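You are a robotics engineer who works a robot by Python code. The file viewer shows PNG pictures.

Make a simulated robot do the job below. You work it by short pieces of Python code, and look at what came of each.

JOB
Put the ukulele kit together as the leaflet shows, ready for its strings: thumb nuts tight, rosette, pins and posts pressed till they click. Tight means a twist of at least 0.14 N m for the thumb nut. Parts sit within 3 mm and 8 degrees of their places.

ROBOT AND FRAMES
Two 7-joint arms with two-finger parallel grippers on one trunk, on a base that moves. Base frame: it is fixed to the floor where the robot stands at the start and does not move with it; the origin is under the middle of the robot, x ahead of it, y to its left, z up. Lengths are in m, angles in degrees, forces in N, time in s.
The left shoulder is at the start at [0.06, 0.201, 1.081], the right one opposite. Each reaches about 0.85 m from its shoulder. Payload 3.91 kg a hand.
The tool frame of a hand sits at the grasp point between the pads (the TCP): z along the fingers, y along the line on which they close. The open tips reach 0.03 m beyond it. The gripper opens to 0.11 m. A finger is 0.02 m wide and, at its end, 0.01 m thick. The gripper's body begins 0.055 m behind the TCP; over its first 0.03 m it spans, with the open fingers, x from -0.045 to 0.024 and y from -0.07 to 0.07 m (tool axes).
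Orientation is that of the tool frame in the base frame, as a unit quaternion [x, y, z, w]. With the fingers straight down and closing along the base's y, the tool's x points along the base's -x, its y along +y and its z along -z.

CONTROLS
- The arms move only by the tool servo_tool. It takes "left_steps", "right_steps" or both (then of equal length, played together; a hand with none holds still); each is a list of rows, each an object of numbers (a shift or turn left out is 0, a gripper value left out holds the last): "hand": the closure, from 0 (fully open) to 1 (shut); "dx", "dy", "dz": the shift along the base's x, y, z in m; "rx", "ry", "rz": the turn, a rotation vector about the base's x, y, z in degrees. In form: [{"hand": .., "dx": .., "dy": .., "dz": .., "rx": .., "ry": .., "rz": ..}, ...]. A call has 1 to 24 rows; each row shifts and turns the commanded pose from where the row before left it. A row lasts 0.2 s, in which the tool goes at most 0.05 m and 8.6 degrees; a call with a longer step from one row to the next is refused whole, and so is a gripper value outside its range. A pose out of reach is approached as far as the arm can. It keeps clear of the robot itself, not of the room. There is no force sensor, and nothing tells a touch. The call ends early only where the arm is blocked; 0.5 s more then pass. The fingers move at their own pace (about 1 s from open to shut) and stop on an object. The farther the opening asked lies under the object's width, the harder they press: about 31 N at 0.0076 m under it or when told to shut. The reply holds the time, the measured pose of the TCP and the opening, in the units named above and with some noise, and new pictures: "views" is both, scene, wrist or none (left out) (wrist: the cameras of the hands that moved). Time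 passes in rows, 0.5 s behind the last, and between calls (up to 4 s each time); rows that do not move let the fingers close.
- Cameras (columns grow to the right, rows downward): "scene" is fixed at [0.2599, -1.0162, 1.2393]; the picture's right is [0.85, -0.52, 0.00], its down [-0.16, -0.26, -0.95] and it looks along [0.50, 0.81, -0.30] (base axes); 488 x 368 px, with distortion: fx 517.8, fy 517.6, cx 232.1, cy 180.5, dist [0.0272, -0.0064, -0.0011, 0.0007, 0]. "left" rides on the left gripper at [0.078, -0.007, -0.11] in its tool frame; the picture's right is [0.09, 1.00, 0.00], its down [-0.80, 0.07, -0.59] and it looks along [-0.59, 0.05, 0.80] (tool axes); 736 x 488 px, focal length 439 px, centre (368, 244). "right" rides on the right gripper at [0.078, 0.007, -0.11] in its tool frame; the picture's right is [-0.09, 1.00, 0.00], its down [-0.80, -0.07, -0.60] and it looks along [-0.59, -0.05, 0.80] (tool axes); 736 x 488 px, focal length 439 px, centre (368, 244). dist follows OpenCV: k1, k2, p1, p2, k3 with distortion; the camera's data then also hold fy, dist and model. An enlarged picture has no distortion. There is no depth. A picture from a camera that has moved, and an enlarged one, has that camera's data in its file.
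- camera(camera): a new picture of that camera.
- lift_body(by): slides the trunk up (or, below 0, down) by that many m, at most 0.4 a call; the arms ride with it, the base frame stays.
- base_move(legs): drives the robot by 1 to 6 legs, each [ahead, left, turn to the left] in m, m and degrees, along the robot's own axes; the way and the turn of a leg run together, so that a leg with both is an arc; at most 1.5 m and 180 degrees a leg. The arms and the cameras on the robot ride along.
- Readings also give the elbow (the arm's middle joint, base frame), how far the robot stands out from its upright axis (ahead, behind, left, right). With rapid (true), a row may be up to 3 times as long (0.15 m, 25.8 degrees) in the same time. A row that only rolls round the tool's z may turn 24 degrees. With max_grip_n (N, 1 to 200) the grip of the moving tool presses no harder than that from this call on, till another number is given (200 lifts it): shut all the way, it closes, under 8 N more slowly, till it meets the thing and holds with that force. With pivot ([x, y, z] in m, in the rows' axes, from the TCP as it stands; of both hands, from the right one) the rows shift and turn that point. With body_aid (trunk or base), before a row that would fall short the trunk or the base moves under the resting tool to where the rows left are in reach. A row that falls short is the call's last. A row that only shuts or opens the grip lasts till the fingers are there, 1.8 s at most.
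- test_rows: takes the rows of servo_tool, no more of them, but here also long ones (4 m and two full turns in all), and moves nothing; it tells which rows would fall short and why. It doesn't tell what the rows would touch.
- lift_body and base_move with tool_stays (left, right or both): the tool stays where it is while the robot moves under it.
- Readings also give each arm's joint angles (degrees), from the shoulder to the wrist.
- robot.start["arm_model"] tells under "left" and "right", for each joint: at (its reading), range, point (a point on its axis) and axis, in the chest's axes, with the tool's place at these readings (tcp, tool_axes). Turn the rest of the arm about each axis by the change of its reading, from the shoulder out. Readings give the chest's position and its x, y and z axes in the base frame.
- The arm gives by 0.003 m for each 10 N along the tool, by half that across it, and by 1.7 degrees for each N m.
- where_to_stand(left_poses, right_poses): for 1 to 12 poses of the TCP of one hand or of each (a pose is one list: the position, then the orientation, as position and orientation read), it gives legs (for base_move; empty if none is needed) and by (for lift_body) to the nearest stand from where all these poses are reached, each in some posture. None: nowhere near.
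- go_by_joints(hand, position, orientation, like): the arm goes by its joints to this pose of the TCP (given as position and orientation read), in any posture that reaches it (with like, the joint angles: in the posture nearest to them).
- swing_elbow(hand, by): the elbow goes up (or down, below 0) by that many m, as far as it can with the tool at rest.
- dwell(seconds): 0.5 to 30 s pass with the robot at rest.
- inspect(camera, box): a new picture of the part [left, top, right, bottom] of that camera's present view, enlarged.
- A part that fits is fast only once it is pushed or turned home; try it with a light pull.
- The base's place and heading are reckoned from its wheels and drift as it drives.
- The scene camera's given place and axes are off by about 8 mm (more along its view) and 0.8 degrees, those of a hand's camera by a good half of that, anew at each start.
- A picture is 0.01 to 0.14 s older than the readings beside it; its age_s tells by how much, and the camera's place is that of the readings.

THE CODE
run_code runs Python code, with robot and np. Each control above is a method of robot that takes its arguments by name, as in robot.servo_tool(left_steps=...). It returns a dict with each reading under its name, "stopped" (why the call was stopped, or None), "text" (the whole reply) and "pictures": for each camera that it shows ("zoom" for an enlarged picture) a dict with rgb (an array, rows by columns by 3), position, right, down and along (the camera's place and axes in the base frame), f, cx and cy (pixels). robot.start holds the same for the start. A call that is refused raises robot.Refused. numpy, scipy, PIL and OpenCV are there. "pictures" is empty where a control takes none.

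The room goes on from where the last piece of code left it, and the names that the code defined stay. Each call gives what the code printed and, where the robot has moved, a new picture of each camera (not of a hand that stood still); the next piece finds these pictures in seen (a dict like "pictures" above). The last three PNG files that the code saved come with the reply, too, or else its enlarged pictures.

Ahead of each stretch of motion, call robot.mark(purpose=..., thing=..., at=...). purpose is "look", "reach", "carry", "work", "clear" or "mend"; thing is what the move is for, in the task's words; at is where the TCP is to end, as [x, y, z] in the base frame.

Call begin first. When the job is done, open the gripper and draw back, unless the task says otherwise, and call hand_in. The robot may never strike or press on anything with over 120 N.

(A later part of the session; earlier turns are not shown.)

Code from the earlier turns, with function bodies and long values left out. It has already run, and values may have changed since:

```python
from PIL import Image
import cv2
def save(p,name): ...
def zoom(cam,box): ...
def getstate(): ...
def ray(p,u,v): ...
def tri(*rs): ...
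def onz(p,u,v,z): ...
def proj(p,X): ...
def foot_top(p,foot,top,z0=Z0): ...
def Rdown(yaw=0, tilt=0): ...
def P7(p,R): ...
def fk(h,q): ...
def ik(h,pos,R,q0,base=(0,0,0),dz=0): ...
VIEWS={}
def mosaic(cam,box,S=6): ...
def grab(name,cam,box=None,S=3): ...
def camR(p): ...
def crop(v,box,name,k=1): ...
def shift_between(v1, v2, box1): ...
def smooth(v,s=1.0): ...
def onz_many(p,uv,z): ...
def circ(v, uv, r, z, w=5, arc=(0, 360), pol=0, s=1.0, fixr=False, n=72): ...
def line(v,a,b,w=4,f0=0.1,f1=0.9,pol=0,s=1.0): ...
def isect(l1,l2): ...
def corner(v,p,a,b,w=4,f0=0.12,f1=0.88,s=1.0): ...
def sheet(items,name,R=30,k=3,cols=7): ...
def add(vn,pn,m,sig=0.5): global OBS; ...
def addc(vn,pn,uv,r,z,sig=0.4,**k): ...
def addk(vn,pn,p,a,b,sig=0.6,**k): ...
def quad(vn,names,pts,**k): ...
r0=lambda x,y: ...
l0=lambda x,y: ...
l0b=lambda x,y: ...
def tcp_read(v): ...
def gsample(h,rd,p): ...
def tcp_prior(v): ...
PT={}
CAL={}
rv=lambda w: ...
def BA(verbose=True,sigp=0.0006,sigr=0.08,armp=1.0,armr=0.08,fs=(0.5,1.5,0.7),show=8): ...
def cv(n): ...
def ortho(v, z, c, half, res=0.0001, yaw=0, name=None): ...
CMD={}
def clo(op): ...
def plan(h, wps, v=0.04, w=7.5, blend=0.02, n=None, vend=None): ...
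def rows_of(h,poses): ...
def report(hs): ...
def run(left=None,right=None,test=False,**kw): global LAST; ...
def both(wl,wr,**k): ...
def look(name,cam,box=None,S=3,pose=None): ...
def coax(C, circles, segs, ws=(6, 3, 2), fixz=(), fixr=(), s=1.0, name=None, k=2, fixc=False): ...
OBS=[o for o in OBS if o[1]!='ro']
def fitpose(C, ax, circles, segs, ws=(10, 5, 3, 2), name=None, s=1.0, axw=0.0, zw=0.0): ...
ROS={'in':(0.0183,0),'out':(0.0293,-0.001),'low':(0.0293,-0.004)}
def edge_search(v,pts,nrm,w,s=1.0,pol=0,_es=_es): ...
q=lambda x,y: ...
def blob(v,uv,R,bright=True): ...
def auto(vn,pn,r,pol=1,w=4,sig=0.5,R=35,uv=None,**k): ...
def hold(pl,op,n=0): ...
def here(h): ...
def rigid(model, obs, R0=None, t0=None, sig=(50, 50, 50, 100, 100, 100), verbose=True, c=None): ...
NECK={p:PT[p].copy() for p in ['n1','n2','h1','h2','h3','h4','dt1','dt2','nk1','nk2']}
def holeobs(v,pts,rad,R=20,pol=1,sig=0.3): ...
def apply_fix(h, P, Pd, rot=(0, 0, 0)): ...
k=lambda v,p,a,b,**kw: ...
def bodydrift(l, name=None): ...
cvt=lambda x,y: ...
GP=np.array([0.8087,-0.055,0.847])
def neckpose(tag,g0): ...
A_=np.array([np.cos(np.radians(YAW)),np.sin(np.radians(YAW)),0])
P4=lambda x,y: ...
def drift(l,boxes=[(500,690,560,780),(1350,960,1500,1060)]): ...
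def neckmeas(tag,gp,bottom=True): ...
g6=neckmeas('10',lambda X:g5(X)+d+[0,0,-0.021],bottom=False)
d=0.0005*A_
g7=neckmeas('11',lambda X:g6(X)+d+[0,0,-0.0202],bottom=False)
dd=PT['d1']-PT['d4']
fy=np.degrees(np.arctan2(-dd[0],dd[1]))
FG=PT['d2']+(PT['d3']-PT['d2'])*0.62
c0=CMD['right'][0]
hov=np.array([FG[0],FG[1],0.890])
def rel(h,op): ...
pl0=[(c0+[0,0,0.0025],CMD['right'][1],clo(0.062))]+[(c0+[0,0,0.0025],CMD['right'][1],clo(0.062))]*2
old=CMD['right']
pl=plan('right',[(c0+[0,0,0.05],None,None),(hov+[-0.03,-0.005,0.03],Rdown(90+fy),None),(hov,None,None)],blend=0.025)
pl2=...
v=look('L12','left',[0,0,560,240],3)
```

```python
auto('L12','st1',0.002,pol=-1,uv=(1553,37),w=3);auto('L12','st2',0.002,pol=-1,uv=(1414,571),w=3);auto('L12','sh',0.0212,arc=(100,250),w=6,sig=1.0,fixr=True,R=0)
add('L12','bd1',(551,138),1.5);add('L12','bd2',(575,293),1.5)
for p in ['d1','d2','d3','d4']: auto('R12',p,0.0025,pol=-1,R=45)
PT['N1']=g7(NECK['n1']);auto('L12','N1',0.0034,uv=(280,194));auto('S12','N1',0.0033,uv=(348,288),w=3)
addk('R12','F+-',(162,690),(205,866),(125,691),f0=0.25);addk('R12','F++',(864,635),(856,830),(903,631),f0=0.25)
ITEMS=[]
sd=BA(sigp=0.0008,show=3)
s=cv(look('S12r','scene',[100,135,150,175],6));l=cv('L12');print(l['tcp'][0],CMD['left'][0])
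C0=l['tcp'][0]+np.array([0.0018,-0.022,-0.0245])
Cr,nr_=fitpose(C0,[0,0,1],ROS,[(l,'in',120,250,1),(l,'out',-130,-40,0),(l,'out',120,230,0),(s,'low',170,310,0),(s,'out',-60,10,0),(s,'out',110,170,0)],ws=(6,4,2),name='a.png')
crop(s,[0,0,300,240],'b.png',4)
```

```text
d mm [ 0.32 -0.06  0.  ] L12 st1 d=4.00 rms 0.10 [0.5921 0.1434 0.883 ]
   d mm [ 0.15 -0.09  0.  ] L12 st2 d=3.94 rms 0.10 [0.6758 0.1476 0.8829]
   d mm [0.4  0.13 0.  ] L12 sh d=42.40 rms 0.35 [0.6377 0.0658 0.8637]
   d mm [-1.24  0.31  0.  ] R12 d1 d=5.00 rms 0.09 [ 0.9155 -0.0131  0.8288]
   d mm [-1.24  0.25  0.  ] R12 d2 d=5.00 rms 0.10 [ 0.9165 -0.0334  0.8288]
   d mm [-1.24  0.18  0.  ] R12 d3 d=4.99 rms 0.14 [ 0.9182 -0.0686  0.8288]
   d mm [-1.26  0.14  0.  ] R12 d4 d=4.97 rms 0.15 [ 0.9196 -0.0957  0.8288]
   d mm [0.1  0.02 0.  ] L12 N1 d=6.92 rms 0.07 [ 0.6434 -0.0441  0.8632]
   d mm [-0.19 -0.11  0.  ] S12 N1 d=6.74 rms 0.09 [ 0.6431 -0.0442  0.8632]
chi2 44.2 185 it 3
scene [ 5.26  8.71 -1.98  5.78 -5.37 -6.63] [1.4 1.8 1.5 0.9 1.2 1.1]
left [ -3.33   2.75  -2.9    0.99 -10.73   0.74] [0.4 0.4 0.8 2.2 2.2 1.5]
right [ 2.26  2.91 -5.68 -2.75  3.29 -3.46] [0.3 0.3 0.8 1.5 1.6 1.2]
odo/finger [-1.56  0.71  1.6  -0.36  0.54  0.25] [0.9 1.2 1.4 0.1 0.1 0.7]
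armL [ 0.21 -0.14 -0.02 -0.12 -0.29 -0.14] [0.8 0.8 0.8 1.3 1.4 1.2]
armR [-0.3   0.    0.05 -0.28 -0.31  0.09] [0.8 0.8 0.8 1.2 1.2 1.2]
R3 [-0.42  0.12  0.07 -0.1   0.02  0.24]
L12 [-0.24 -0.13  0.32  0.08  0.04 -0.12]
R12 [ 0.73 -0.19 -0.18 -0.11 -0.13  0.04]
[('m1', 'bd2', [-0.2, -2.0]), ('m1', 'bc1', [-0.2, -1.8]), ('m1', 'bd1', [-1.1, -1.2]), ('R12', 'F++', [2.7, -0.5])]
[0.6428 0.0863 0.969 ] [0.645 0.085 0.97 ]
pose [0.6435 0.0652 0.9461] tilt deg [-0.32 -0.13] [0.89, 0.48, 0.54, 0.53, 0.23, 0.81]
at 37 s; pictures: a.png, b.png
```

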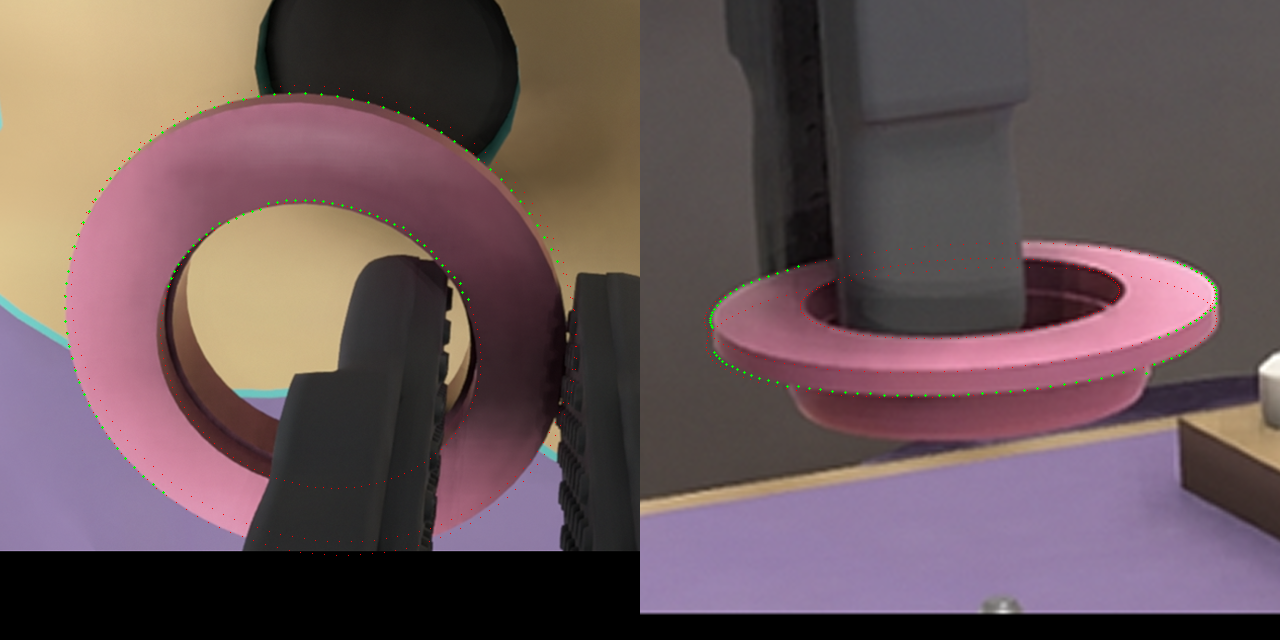

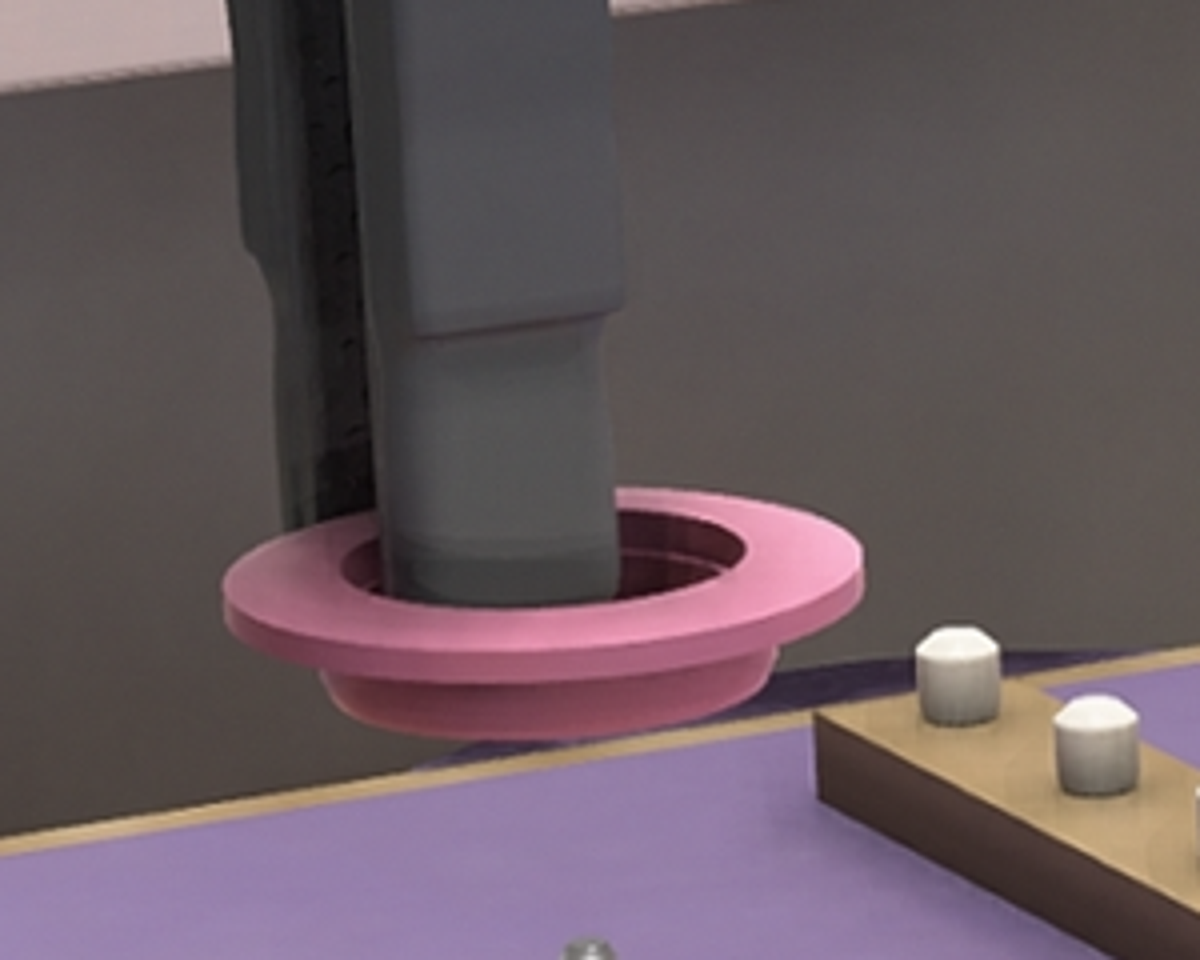

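```python
ROS={'in':(0.0182,0),'out':(0.0291,-0.001),'low':(0.0291,-0.004)}
def rossegs(l,s): return [(l,'in',120,250,0),(l,'out',-100,-40,0),(l,'low',140,230,0),(s,'low',170,310,0),(s,'out',-40,10,0),(s,'in',190,330,0)]
Cr,nr_=fitpose(Cr-[0,0,0.001],[0,0,1],ROS,rossegs(l,s),ws=(5,3,2))
print(PT['sh'])
p,R=apply_fix('left',Cr,PT['sh']+[0,0,0.0145])
robot.mark(purpose='carry',thing='rosette',at=(p-[0,0,0.009]).tolist())
run(left=plan('left',[(p+[0,0,0.03],None,None),(p,None,None)],v=0.02))
v=look('L13','left',[130,0,600,290],3);s=cv(look('S13','scene',[95,175,150,205],6))
auto('L13','st2',0.002,pol=-1,R=25,w=3);ITEMS=[]
save(v,'b.png');crop(s,[0,0,330,180],'c.png',4)
```

```text
pose [0.644  0.0651 0.9462] tilt deg [ 0.22 -0.18] [1.49, 0.23, 0.66, 0.17, 0.22, 0.12]
[0.6374 0.0656 0.8637]
t 39.3 left [0.6373, 0.0874, 0.9017] read-cmd mm [-1.   1.9 -0.3] deg [-0.23 -0.12 -0.1 ] open 0.0133 q [-25.8, 40.6, -9.6, 112.3, -22.2, 35.6, 40.0]
   d mm [-1.16  2.14  0.  ] L13 st2 d=5.42 rms 0.33 [0.6745 0.1496 0.8829]
at 39 s; pictures: scene, left, b.png, c.png
```

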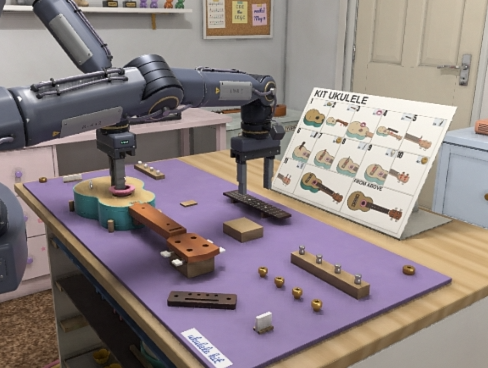

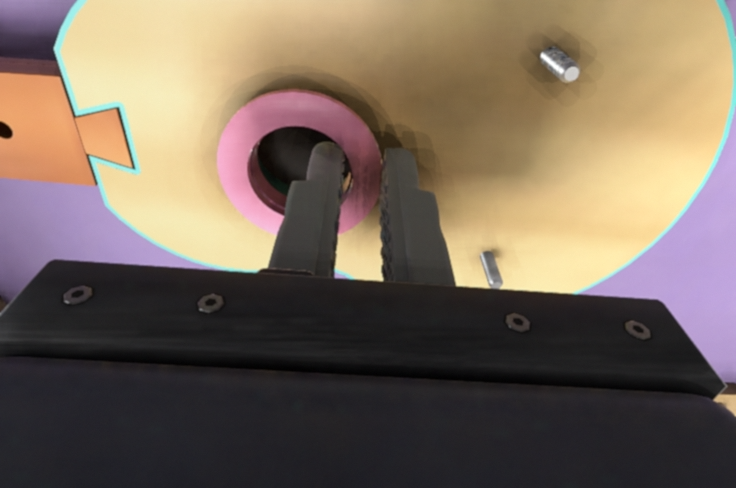

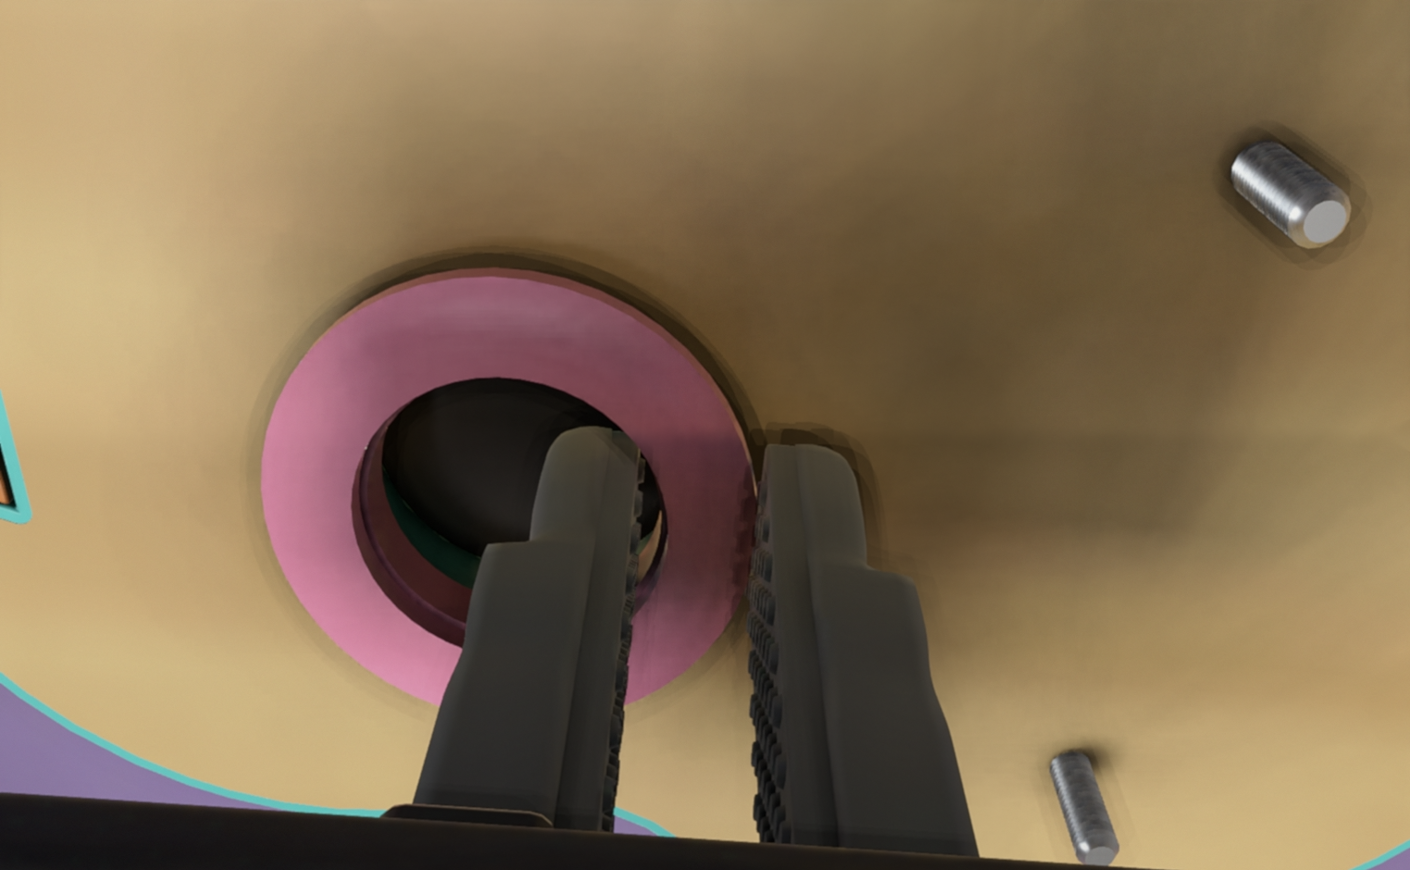

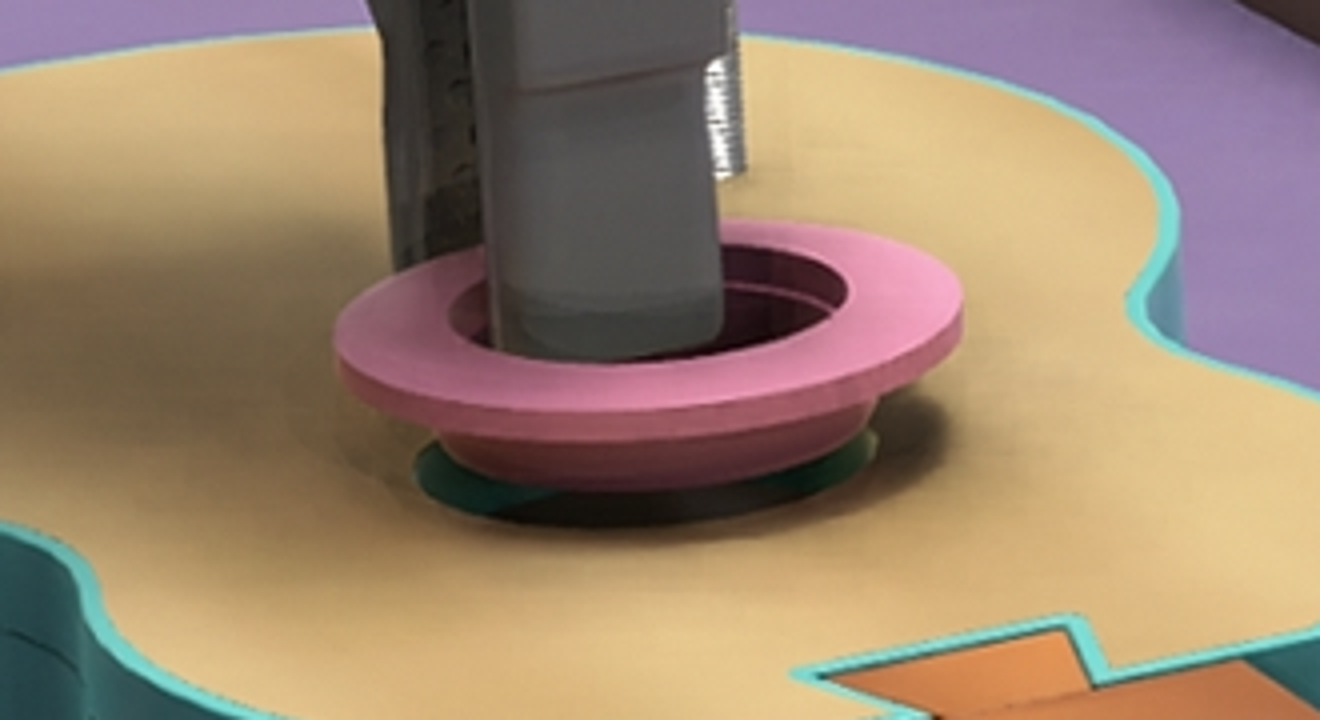

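```python
OBS=[o for o in OBS if o[0]!='L13']
def locate(v,obs,sigp=0.7,sigr=0.08,verbose=True,prior=None):
    # obs [(view,X,uv,sig)] of views sharing one hand pose
    h=v['cam'];p0,R0=tcp_prior(v);a=CAL['arm'][h];p0=p0+a[:3]*1e-3;R0=rv(a[3:])@R0.as_matrix()
    if prior is not None: p0=prior
    def f(x):
        p=p0+x[:3]*1e-3;R=rv(x[3:])@R0;cp=p+R@CAL[h][0];cR=R@CAL[h][1];out=[]
        for w,X,uv,sg in obs:
            q=(X-cp)@cR;out.append((q[:2]/q[2]*w['f']+[w['cx'],w['cy']]-uv)/sg)
        return np.concatenate(out+[x[:3]/sigp,x[3:]/(sigr*17.45)])
    x=np.zeros(6)
    for it in range(4):
        r=f(x);J=np.stack([(f(x+np.eye(6)[i]*1e-3)-r)/1e-3 for i in range(6)],1);x-=np.linalg.lstsq(J,r,rcond=None)[0]
    T=(p0+x[:3]*1e-3,rv(x[3:])@R0);v['tcp']=T
    for w,*_ in obs: VIEWS[w['name']]['tcp']=T
    VIEWS[v['name']]['tcp']=T
    if verbose: print('tcp',T[0],'corr',x.round(2),'tcp-cmd',((T[0]-CMD[h][0])*1000).round(2),'res',[(e*o[3]).round(1).tolist() for e,o in zip(f(x)[:-6].reshape(-1,2),obs)])
    return cv(v)
w=look('L13b','left',[0,80,150,190],4,pose='L13');wc=cv(w);l=cv('L13')
def binding(v,p,a,b): return k(v,p,a,b)
pj=lambda v,X:proj(v,X)
m=circ(l,(1325,221),0.002,PT['st1'][2],w=3,pol=-1)
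save(w,'b.png')
print(pj(wc,PT['bd1']),pj(wc,PT['bd2']),pj(wc,PT['N1']))
ob=[(l,PT['st1'],m['uv'],1.0),(l,PT['bd2'],np.array([14,505.]),2.5)]
l=locate(VIEWS['L13'],ob)
s=cv('S13')
Cr,nr_=fitpose(PT['sh']+[0,0,0.0145],[0,0,1],ROS,rossegs(l,s),ws=(12,5,3,2),name='a.png')
print((Cr-PT['sh'])*1000)
```

```text
[475.4073 105.9483] [540.6627 354.9913] [ 10.1439 196.0843]
tcp [0.6375 0.0875 0.9014] corr [-0.23  0.27  0.17 -0.15 -0.11  0.54] tcp-cmd [-0.88  2.05 -0.6 ] res [[0.0, -0.2], [0.2, 1.5]]
pose [0.6387 0.066  0.8786] tilt deg [-0.3  -0.36] [0.81, 0.15, 0.94, 0.28, 0.56, 0.12]
[ 1.3559  0.3959 14.9281]
at 39 s; pictures: b.png, a.png
```

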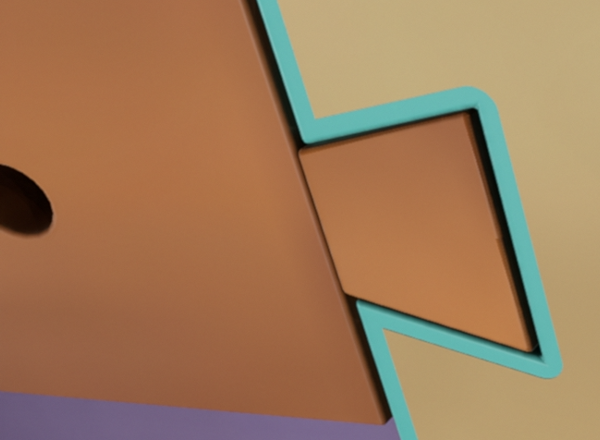

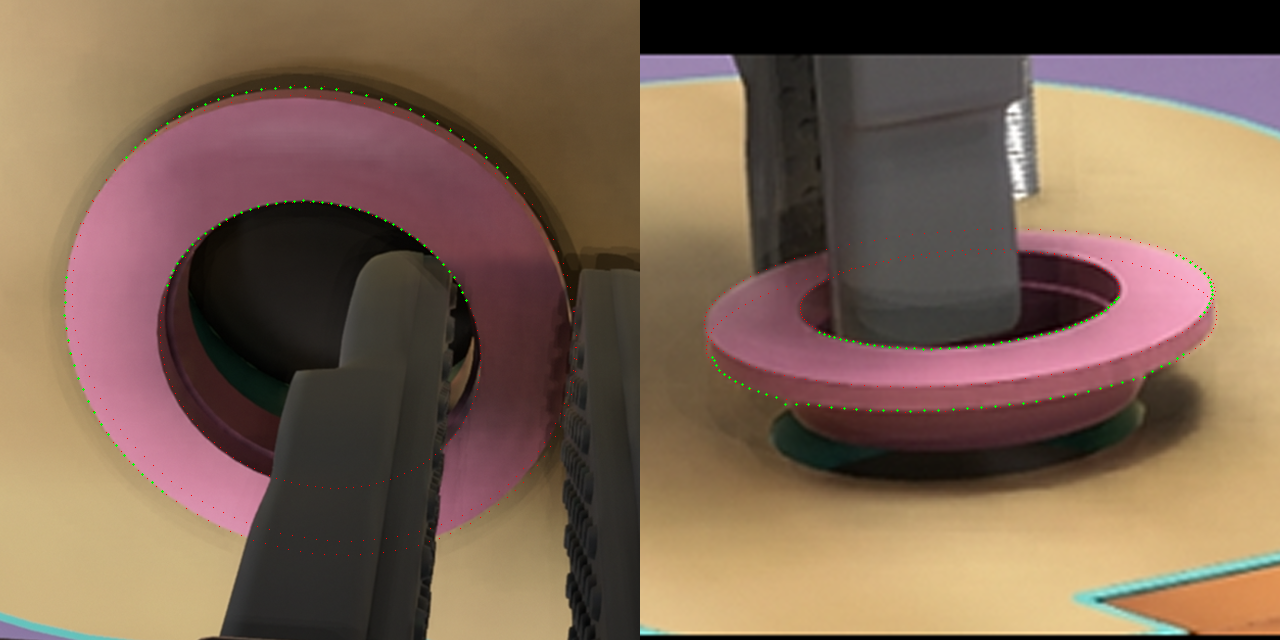

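```python
c0=CMD['left'][0];d=np.array([-0.0013,-0.0004,0])
pl=plan('left',[(c0+d+[0,0,-0.002],None,None),(c0+d+[0,0,-0.0072],None,None)],v=0.003,blend=0)
run(left=hold(pl,0.0195,1))
s=cv(look('S14','scene',[95,175,150,205],6));crop(s,[0,0,330,180],'c.png',4)
l=cv(look('L14','left',[200,70,470,290],3));save(l,'b.png')
Cr,nr_=fitpose(PT['sh']+[0,0,0.006],[0,0,1],ROS,rossegs(l,s)[3:]+[(s,'out',110,170,0)],ws=(8,5,3,2),name='a.png')
print((Cr-PT['sh'])*1000)
```

```text
t 41.4 left [0.6364, 0.0859, 0.893] read-cmd mm [-0.6  0.8 -1.8] deg [ 0.   0.  -0.1] open 0.0198 q [-24.8, 41.7, -8.3, 112.3, -24.1, 35.0, 42.1]
pose [0.6278 0.0425 0.876 ] tilt deg [0.15 0.34] [0.36, 1.04, 1.32, 0.12]
[ -9.5761 -23.1082  12.3266]
at 41 s; pictures: scene, left, c.png, b.png, a.png
```

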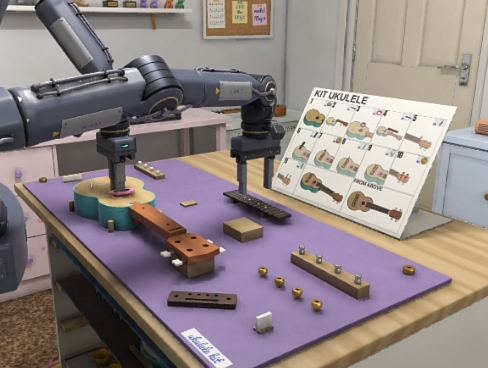

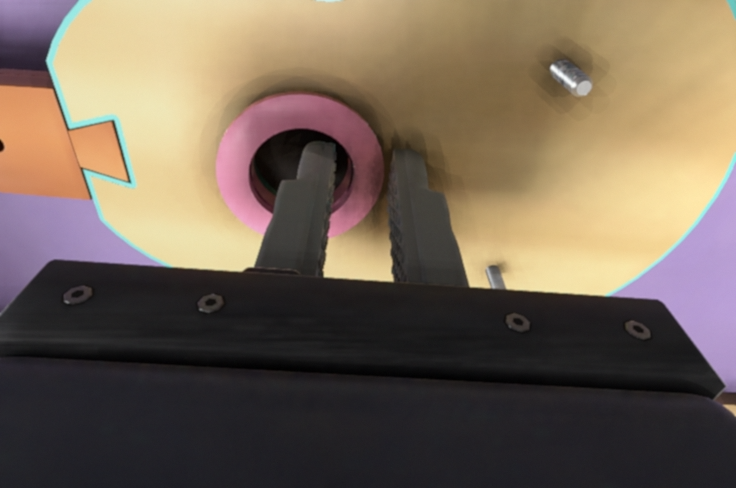

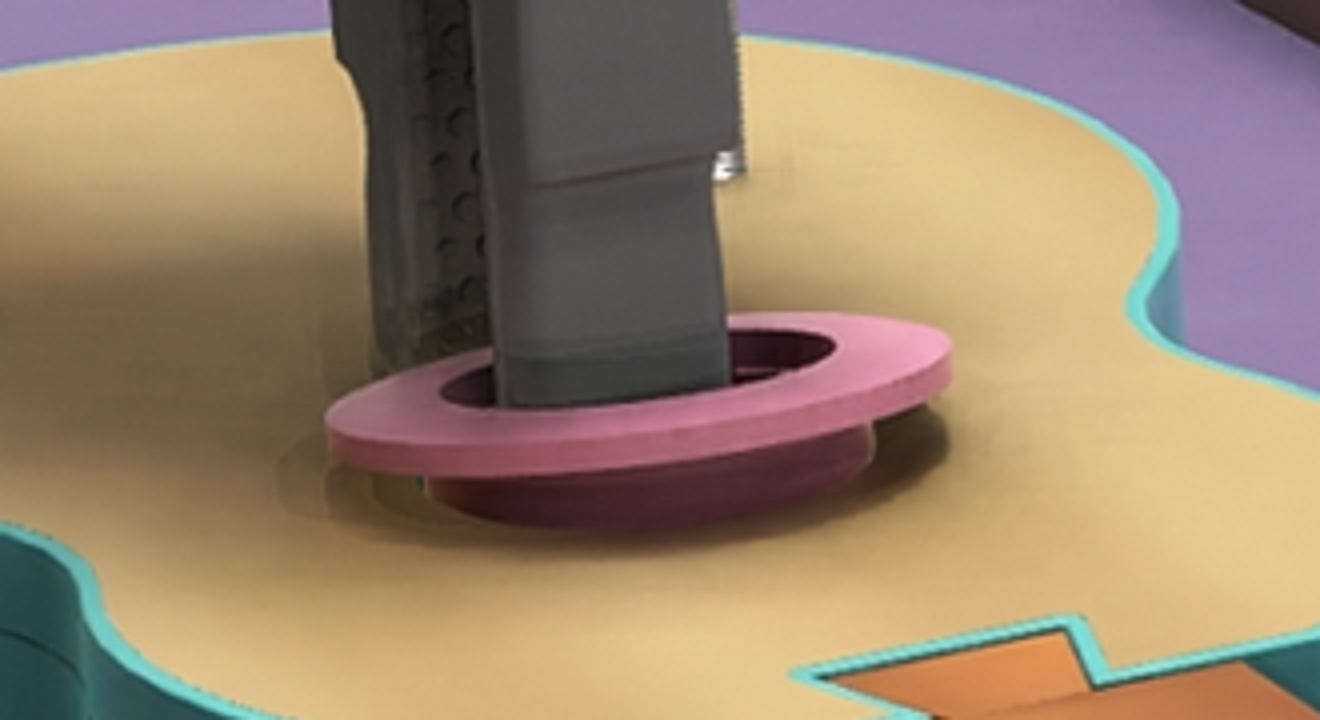

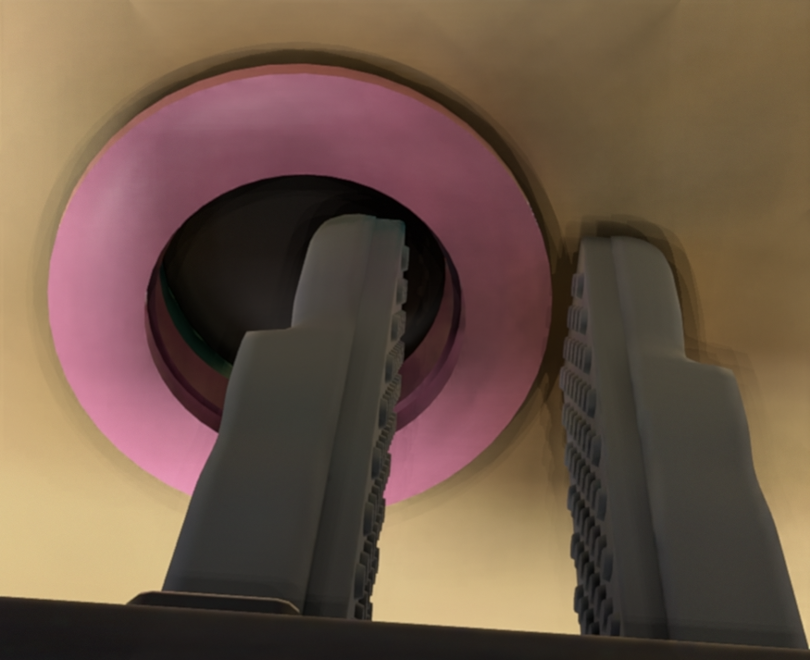

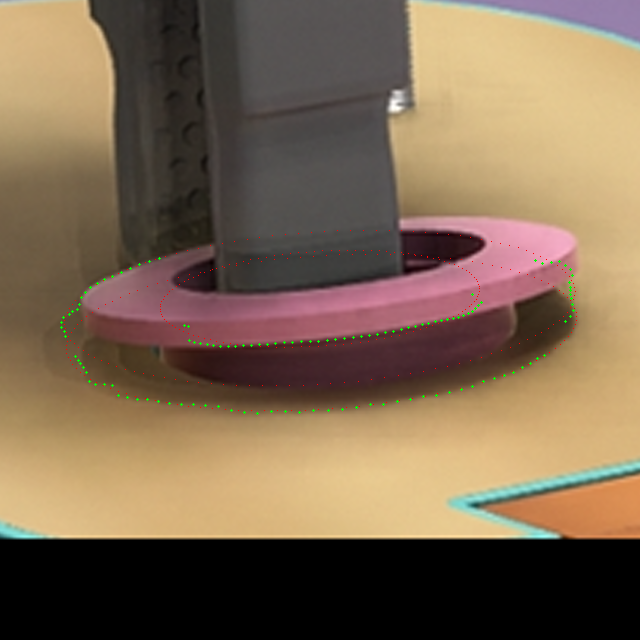

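```python
w=cv(look('L14b','left',[530,40,620,120],5,pose='L14'));w2=cv(look('L14c','left',[50,100,160,210],4,pose='L14'))
m=circ(w,blob(w,proj(w,PT['st1']),30,True)*0+[(583-530)*5,(88-40)*5],0.002,PT['st1'][2],w=8,pol=-1)
print(m['r'],m['rms'],proj(w2,PT['bd1']),proj(w2,PT['bd2']))
l=locate(VIEWS['L14'],[(w,PT['st1'],m['uv'],1.0)])
print(proj(cv('L14c'),PT['bd1']),proj(cv('L14c'),PT['bd2']));save(w2,'b.png')
Cr,nr_=fitpose(PT['sh']+[0,0,0.0085],[0,0.12,1],ROS,rossegs(l,s)+[(s,'out',110,170,0)],ws=(8,5,3,2),name='a.png')
print((Cr-PT['sh'])*1000,(Cr-0.011*nr_-PT['sh'])*1000)
```

```text
0.0019822518674427496 0.25087625919580886 [252.5184  76.7744] [321.4588 330.3497]
tcp [0.636  0.086  0.8935] corr [-0.51  0.47  0.12  0.05  0.04  0.03] tcp-cmd [-1.05  0.98 -1.3 ] res [[0.1, -0.0]]
[252.5184  76.7744] [321.4588 330.3497]
pose [0.6372 0.0658 0.8723] tilt deg [-0.33  8.48] [1.09, 0.38, 1.1, 0.18, 0.36, 0.08, 0.33]
[-0.201   0.2847  8.5903] [-0.1384 -1.3438 -2.2883]
at 41 s; pictures: b.png, a.png
```

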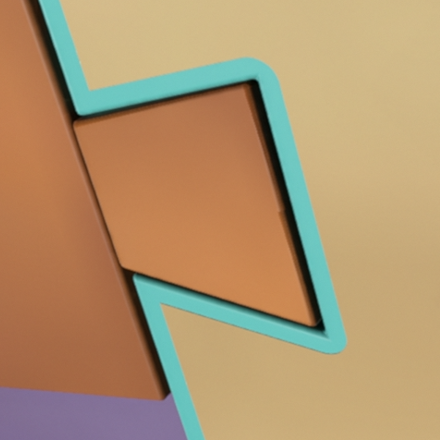

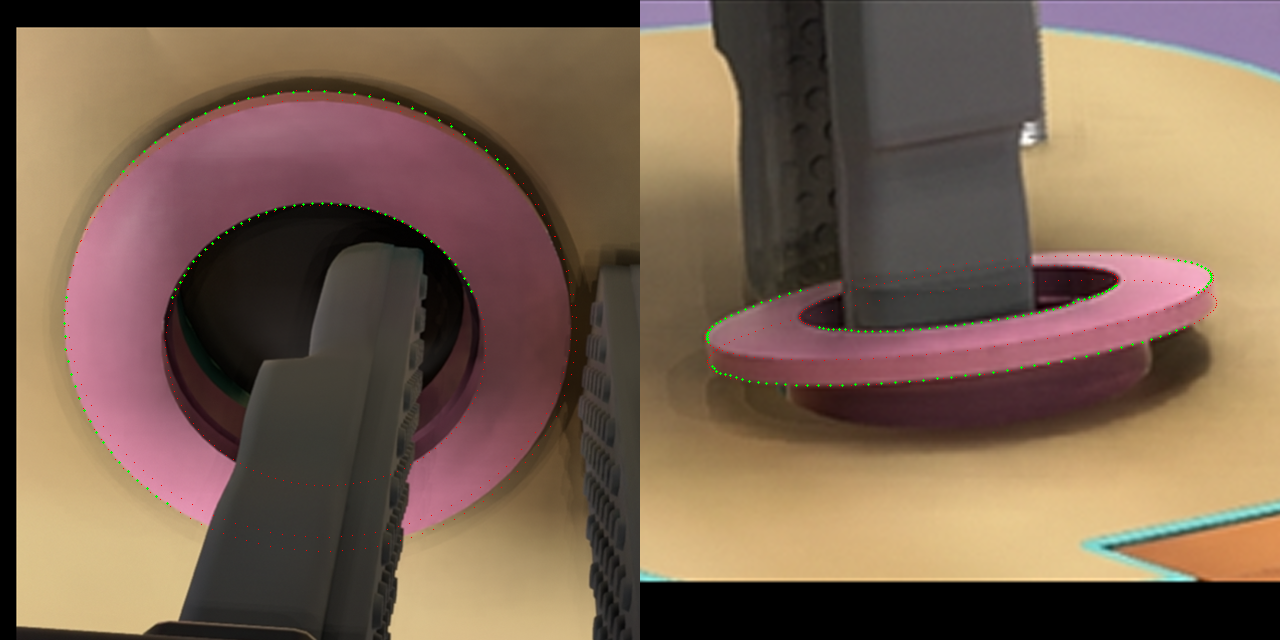

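```python
c0=CMD['left'][0]
robot.mark(purpose='work',thing='rosette',at=(c0+[0.0005,0.004,0.001]).tolist())
run(left=plan('left',[(c0+[0.0006,0.004,0.001],None,None)],v=0.002,blend=0))
s=cv(look('S15','scene',[95,175,150,205],6));crop(s,[0,0,330,180],'c.png',4)
l=cv(look('L15','left',[200,70,470,290],3));save(l,'b.png')
```

```text
t 42.5 left [0.6368, 0.0899, 0.895] read-cmd mm [-0.8  0.8 -0.8] deg [ 0.    0.   -0.21] open 0.0198 q [-24.3, 41.3, -8.3, 112.5, -24.2, 35.0, 41.5]
at 43 s; pictures: scene, left, c.png, b.png
```

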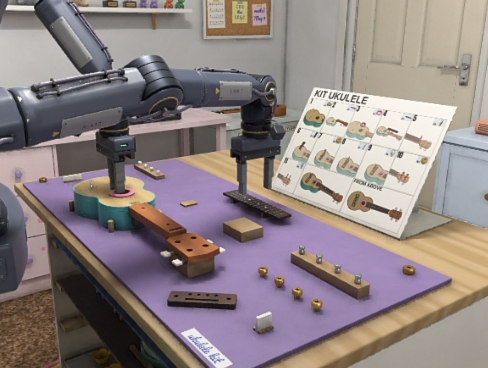

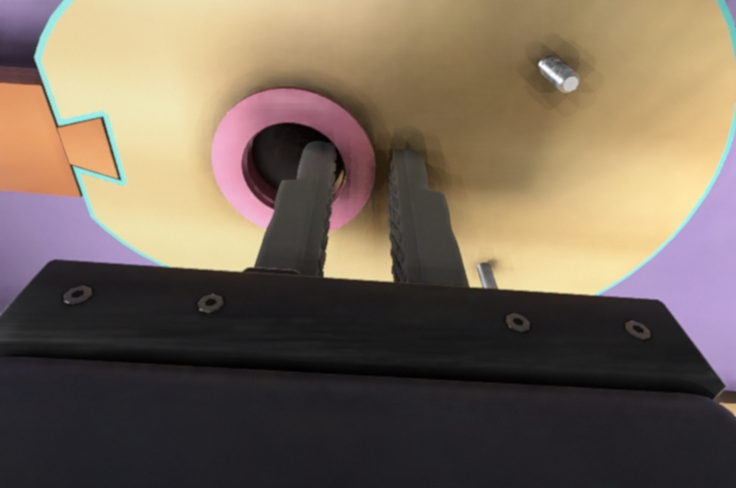

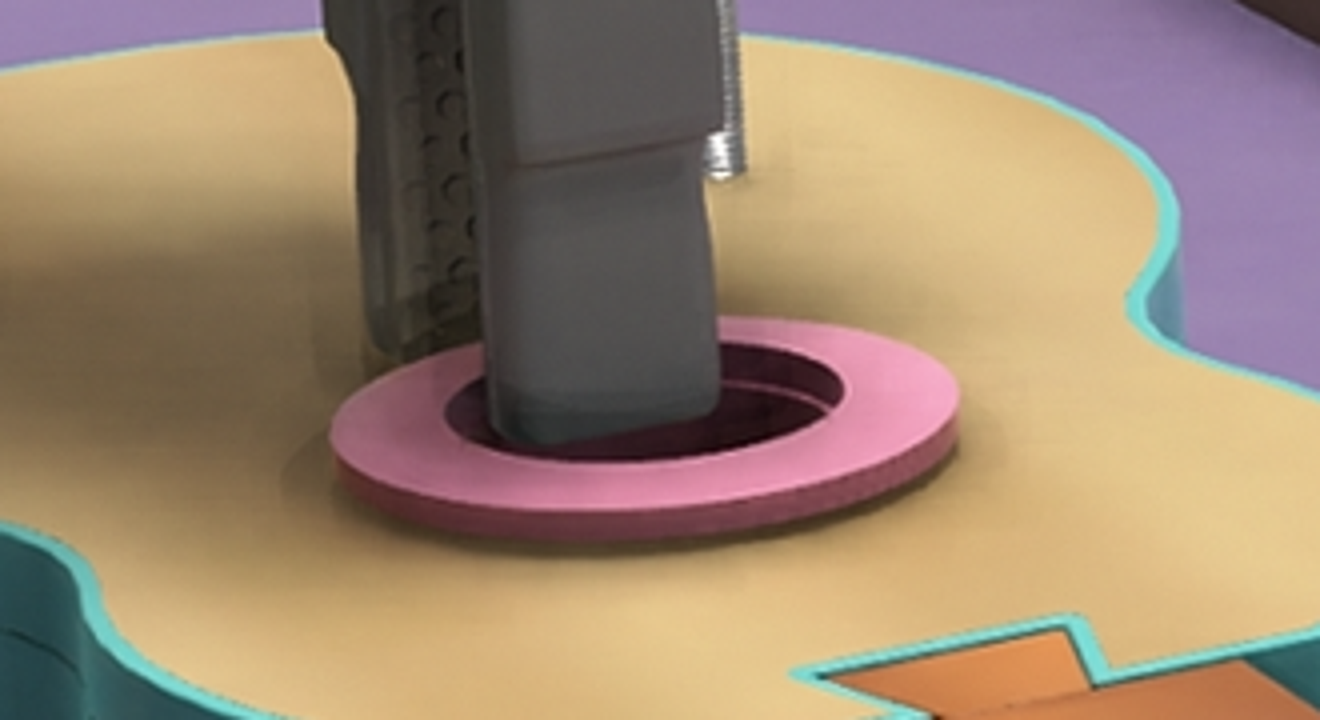

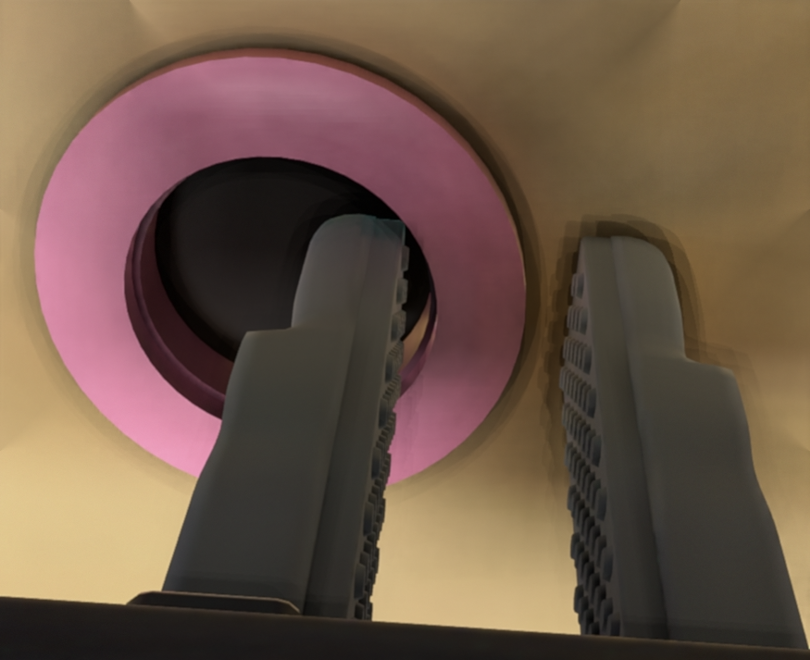

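```python
def stud_loc(tag,base):
    l0=cv(base);uv=proj(l0,PT['st1']);u=(uv[0]-l0['cx'])/l0['f']*438.8+368;v_=(uv[1]-l0['cy'])/l0['f']*438.8+244
    w=cv(look(tag,'left',[int(u)-45,int(v_)-35,int(u)+45,int(v_)+35],5,pose=base))
    m=circ(w,proj(w,PT['st1']),0.002,PT['st1'][2],w=10,pol=-1,fixr=True);m=circ(w,m['uv'],0.002,PT['st1'][2],w=4,pol=-1);print(m['r'],m['rms'])
    return locate(VIEWS[base],[(w,PT['st1'],m['uv'],1.0)])
l=stud_loc('L15b','L15')
Cr,nr_=fitpose(PT['sh']+[0,0,0.006],[0,0,1],ROS,rossegs(l,s)+[(s,'out',110,170,0)],ws=(6,4,3,2),name='a.png')
print((Cr-PT['sh'])*1000)
```

```text
0.0019875673957527673 0.23809397170171012
tcp [0.6363 0.0897 0.8943] corr [-0.69 -0.   -0.17 -0.04  0.    0.15] tcp-cmd [-1.33  0.67 -1.45] res [[0.0, -0.1]]
pose [0.6376 0.0656 0.8689] tilt deg [-0.71 -1.13] [0.35, 0.26, 1.91, 1.39, 0.51, 1.18, 0.27]
[0.2109 0.0373 5.1877]
at 43 s; pictures: a.png
```

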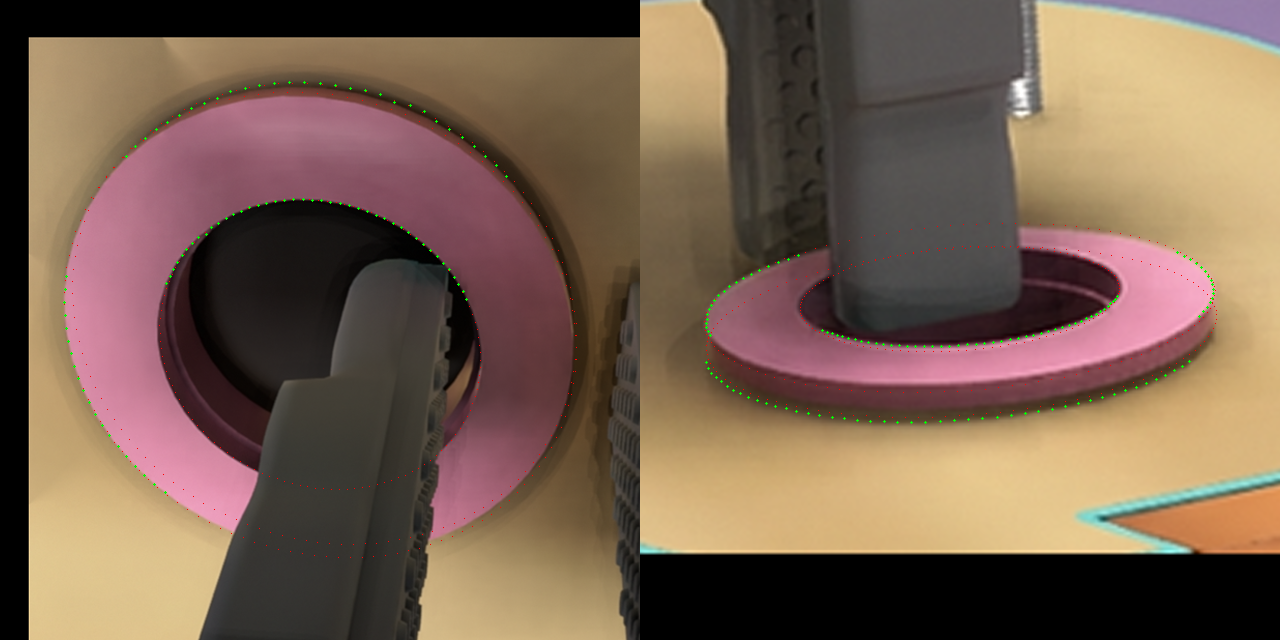

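```python
off=CMD['left'][0]-l['tcp'][0];c0=CMD['left'][0];R=CMD['left'][1]
top=np.array([0.6374,0.0656,0.8979])+off
robot.mark(purpose='work',thing='rosette',at=top.tolist())
g0=CMD['left'][2];g1=clo(0.040)
pl=[(c0+[0,-0.001,0.005],R,g0),(c0+[0,-0.003,0.011],R,g0),(c0+[0,-0.010,0.013],R,g1),(top+[0,0.005,0.010],R,g1),(top+[0,0,0.008],R,g1),(top+[0,0,0.005],R,g1),(top+[0,0,0.002],R,g1),(top+[0,0,-0.001],R,g1),(top+[0,0,-0.004],R,g1),(top+[0,0,-0.007],R,g1)]
run(left=pl)
s=cv(look('S16','scene',[95,175,150,205],6));crop(s,[0,0,330,180],'c.png',4)
l=cv(look('L16','left',[240,70,500,290],3));save(l,'b.png')
```

```text
t 44.7 left [0.6367, 0.0651, 0.8988] read-cmd mm [-2.   0.2  6.5] deg [ 0.   0.  -0.1] open 0.0406 q [-27.0, 43.0, -7.7, 110.4, -23.2, 36.5, 43.8]
at 45 s; pictures: scene, left, c.png, b.png
```

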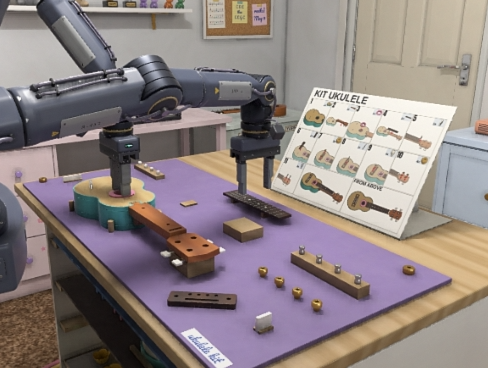

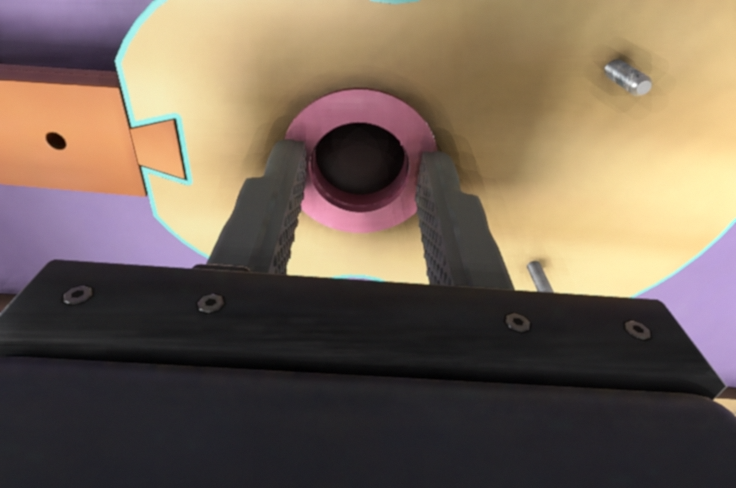

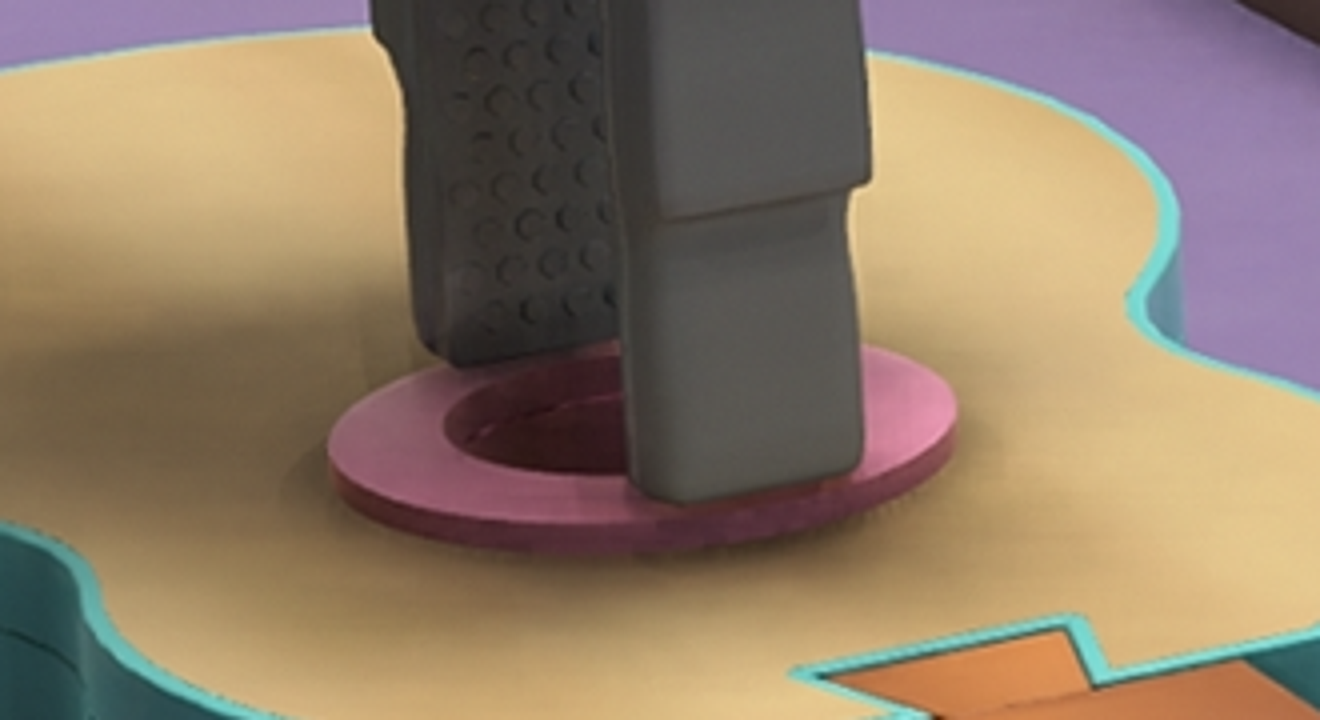

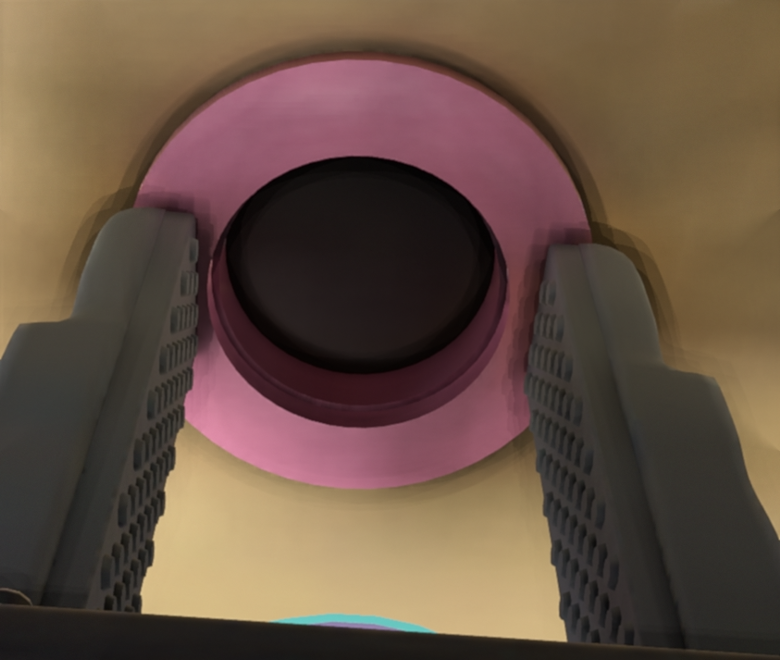

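```python
robot.mark(purpose='work',thing='rosette',at=(top+[0,0,0.001]).tolist())
g2_=clo(0.065)
pl=[(top+[0,0,-0.002],R,g1),(top+[0,0,0.003],R,g1),(top+[0,0,0.003],R,g2_),(top+[0,0,0.0],R,g2_),(top+[0,0,-0.003],R,g2_),(top+[0,0,-0.003],R,clo(0.054))]
run(left=pl,max_grip_n=3)
s1=cv(look('S17','scene',[95,175,150,205],6))
pl=[(top+[0,0,-0.002],R,clo(0.054)),(top+[0,0,-0.001],R,clo(0.054))]
run(left=pl)
s2=cv(look('S18','scene',[95,175,150,205],6))
Image.fromarray(np.vstack([cv2.resize(x['rgb'][40:170,40:290],None,fx=4,fy=4,interpolation=cv2.INTER_CUBIC) for x in (s1,s2)])).save('a.png')
```

```text
t 48.9 left [0.6372, 0.0648, 0.895] read-cmd mm [-1.5 -0.1 -1.3] deg [-0.11 -0.12 -0.1 ] open 0.0573 q [-27.1, 43.2, -7.8, 110.6, -23.1, 35.8, 43.9]
t 49.8 left [0.6365, 0.0644, 0.8976] read-cmd mm [-2.2 -0.5 -0.7] deg [-0.11 -0.12 -0.1 ] open 0.0577 q [-27.2, 42.8, -7.7, 110.7, -23.1, 36.2, 43.9]
at 50 s; pictures: scene, left, a.png
```

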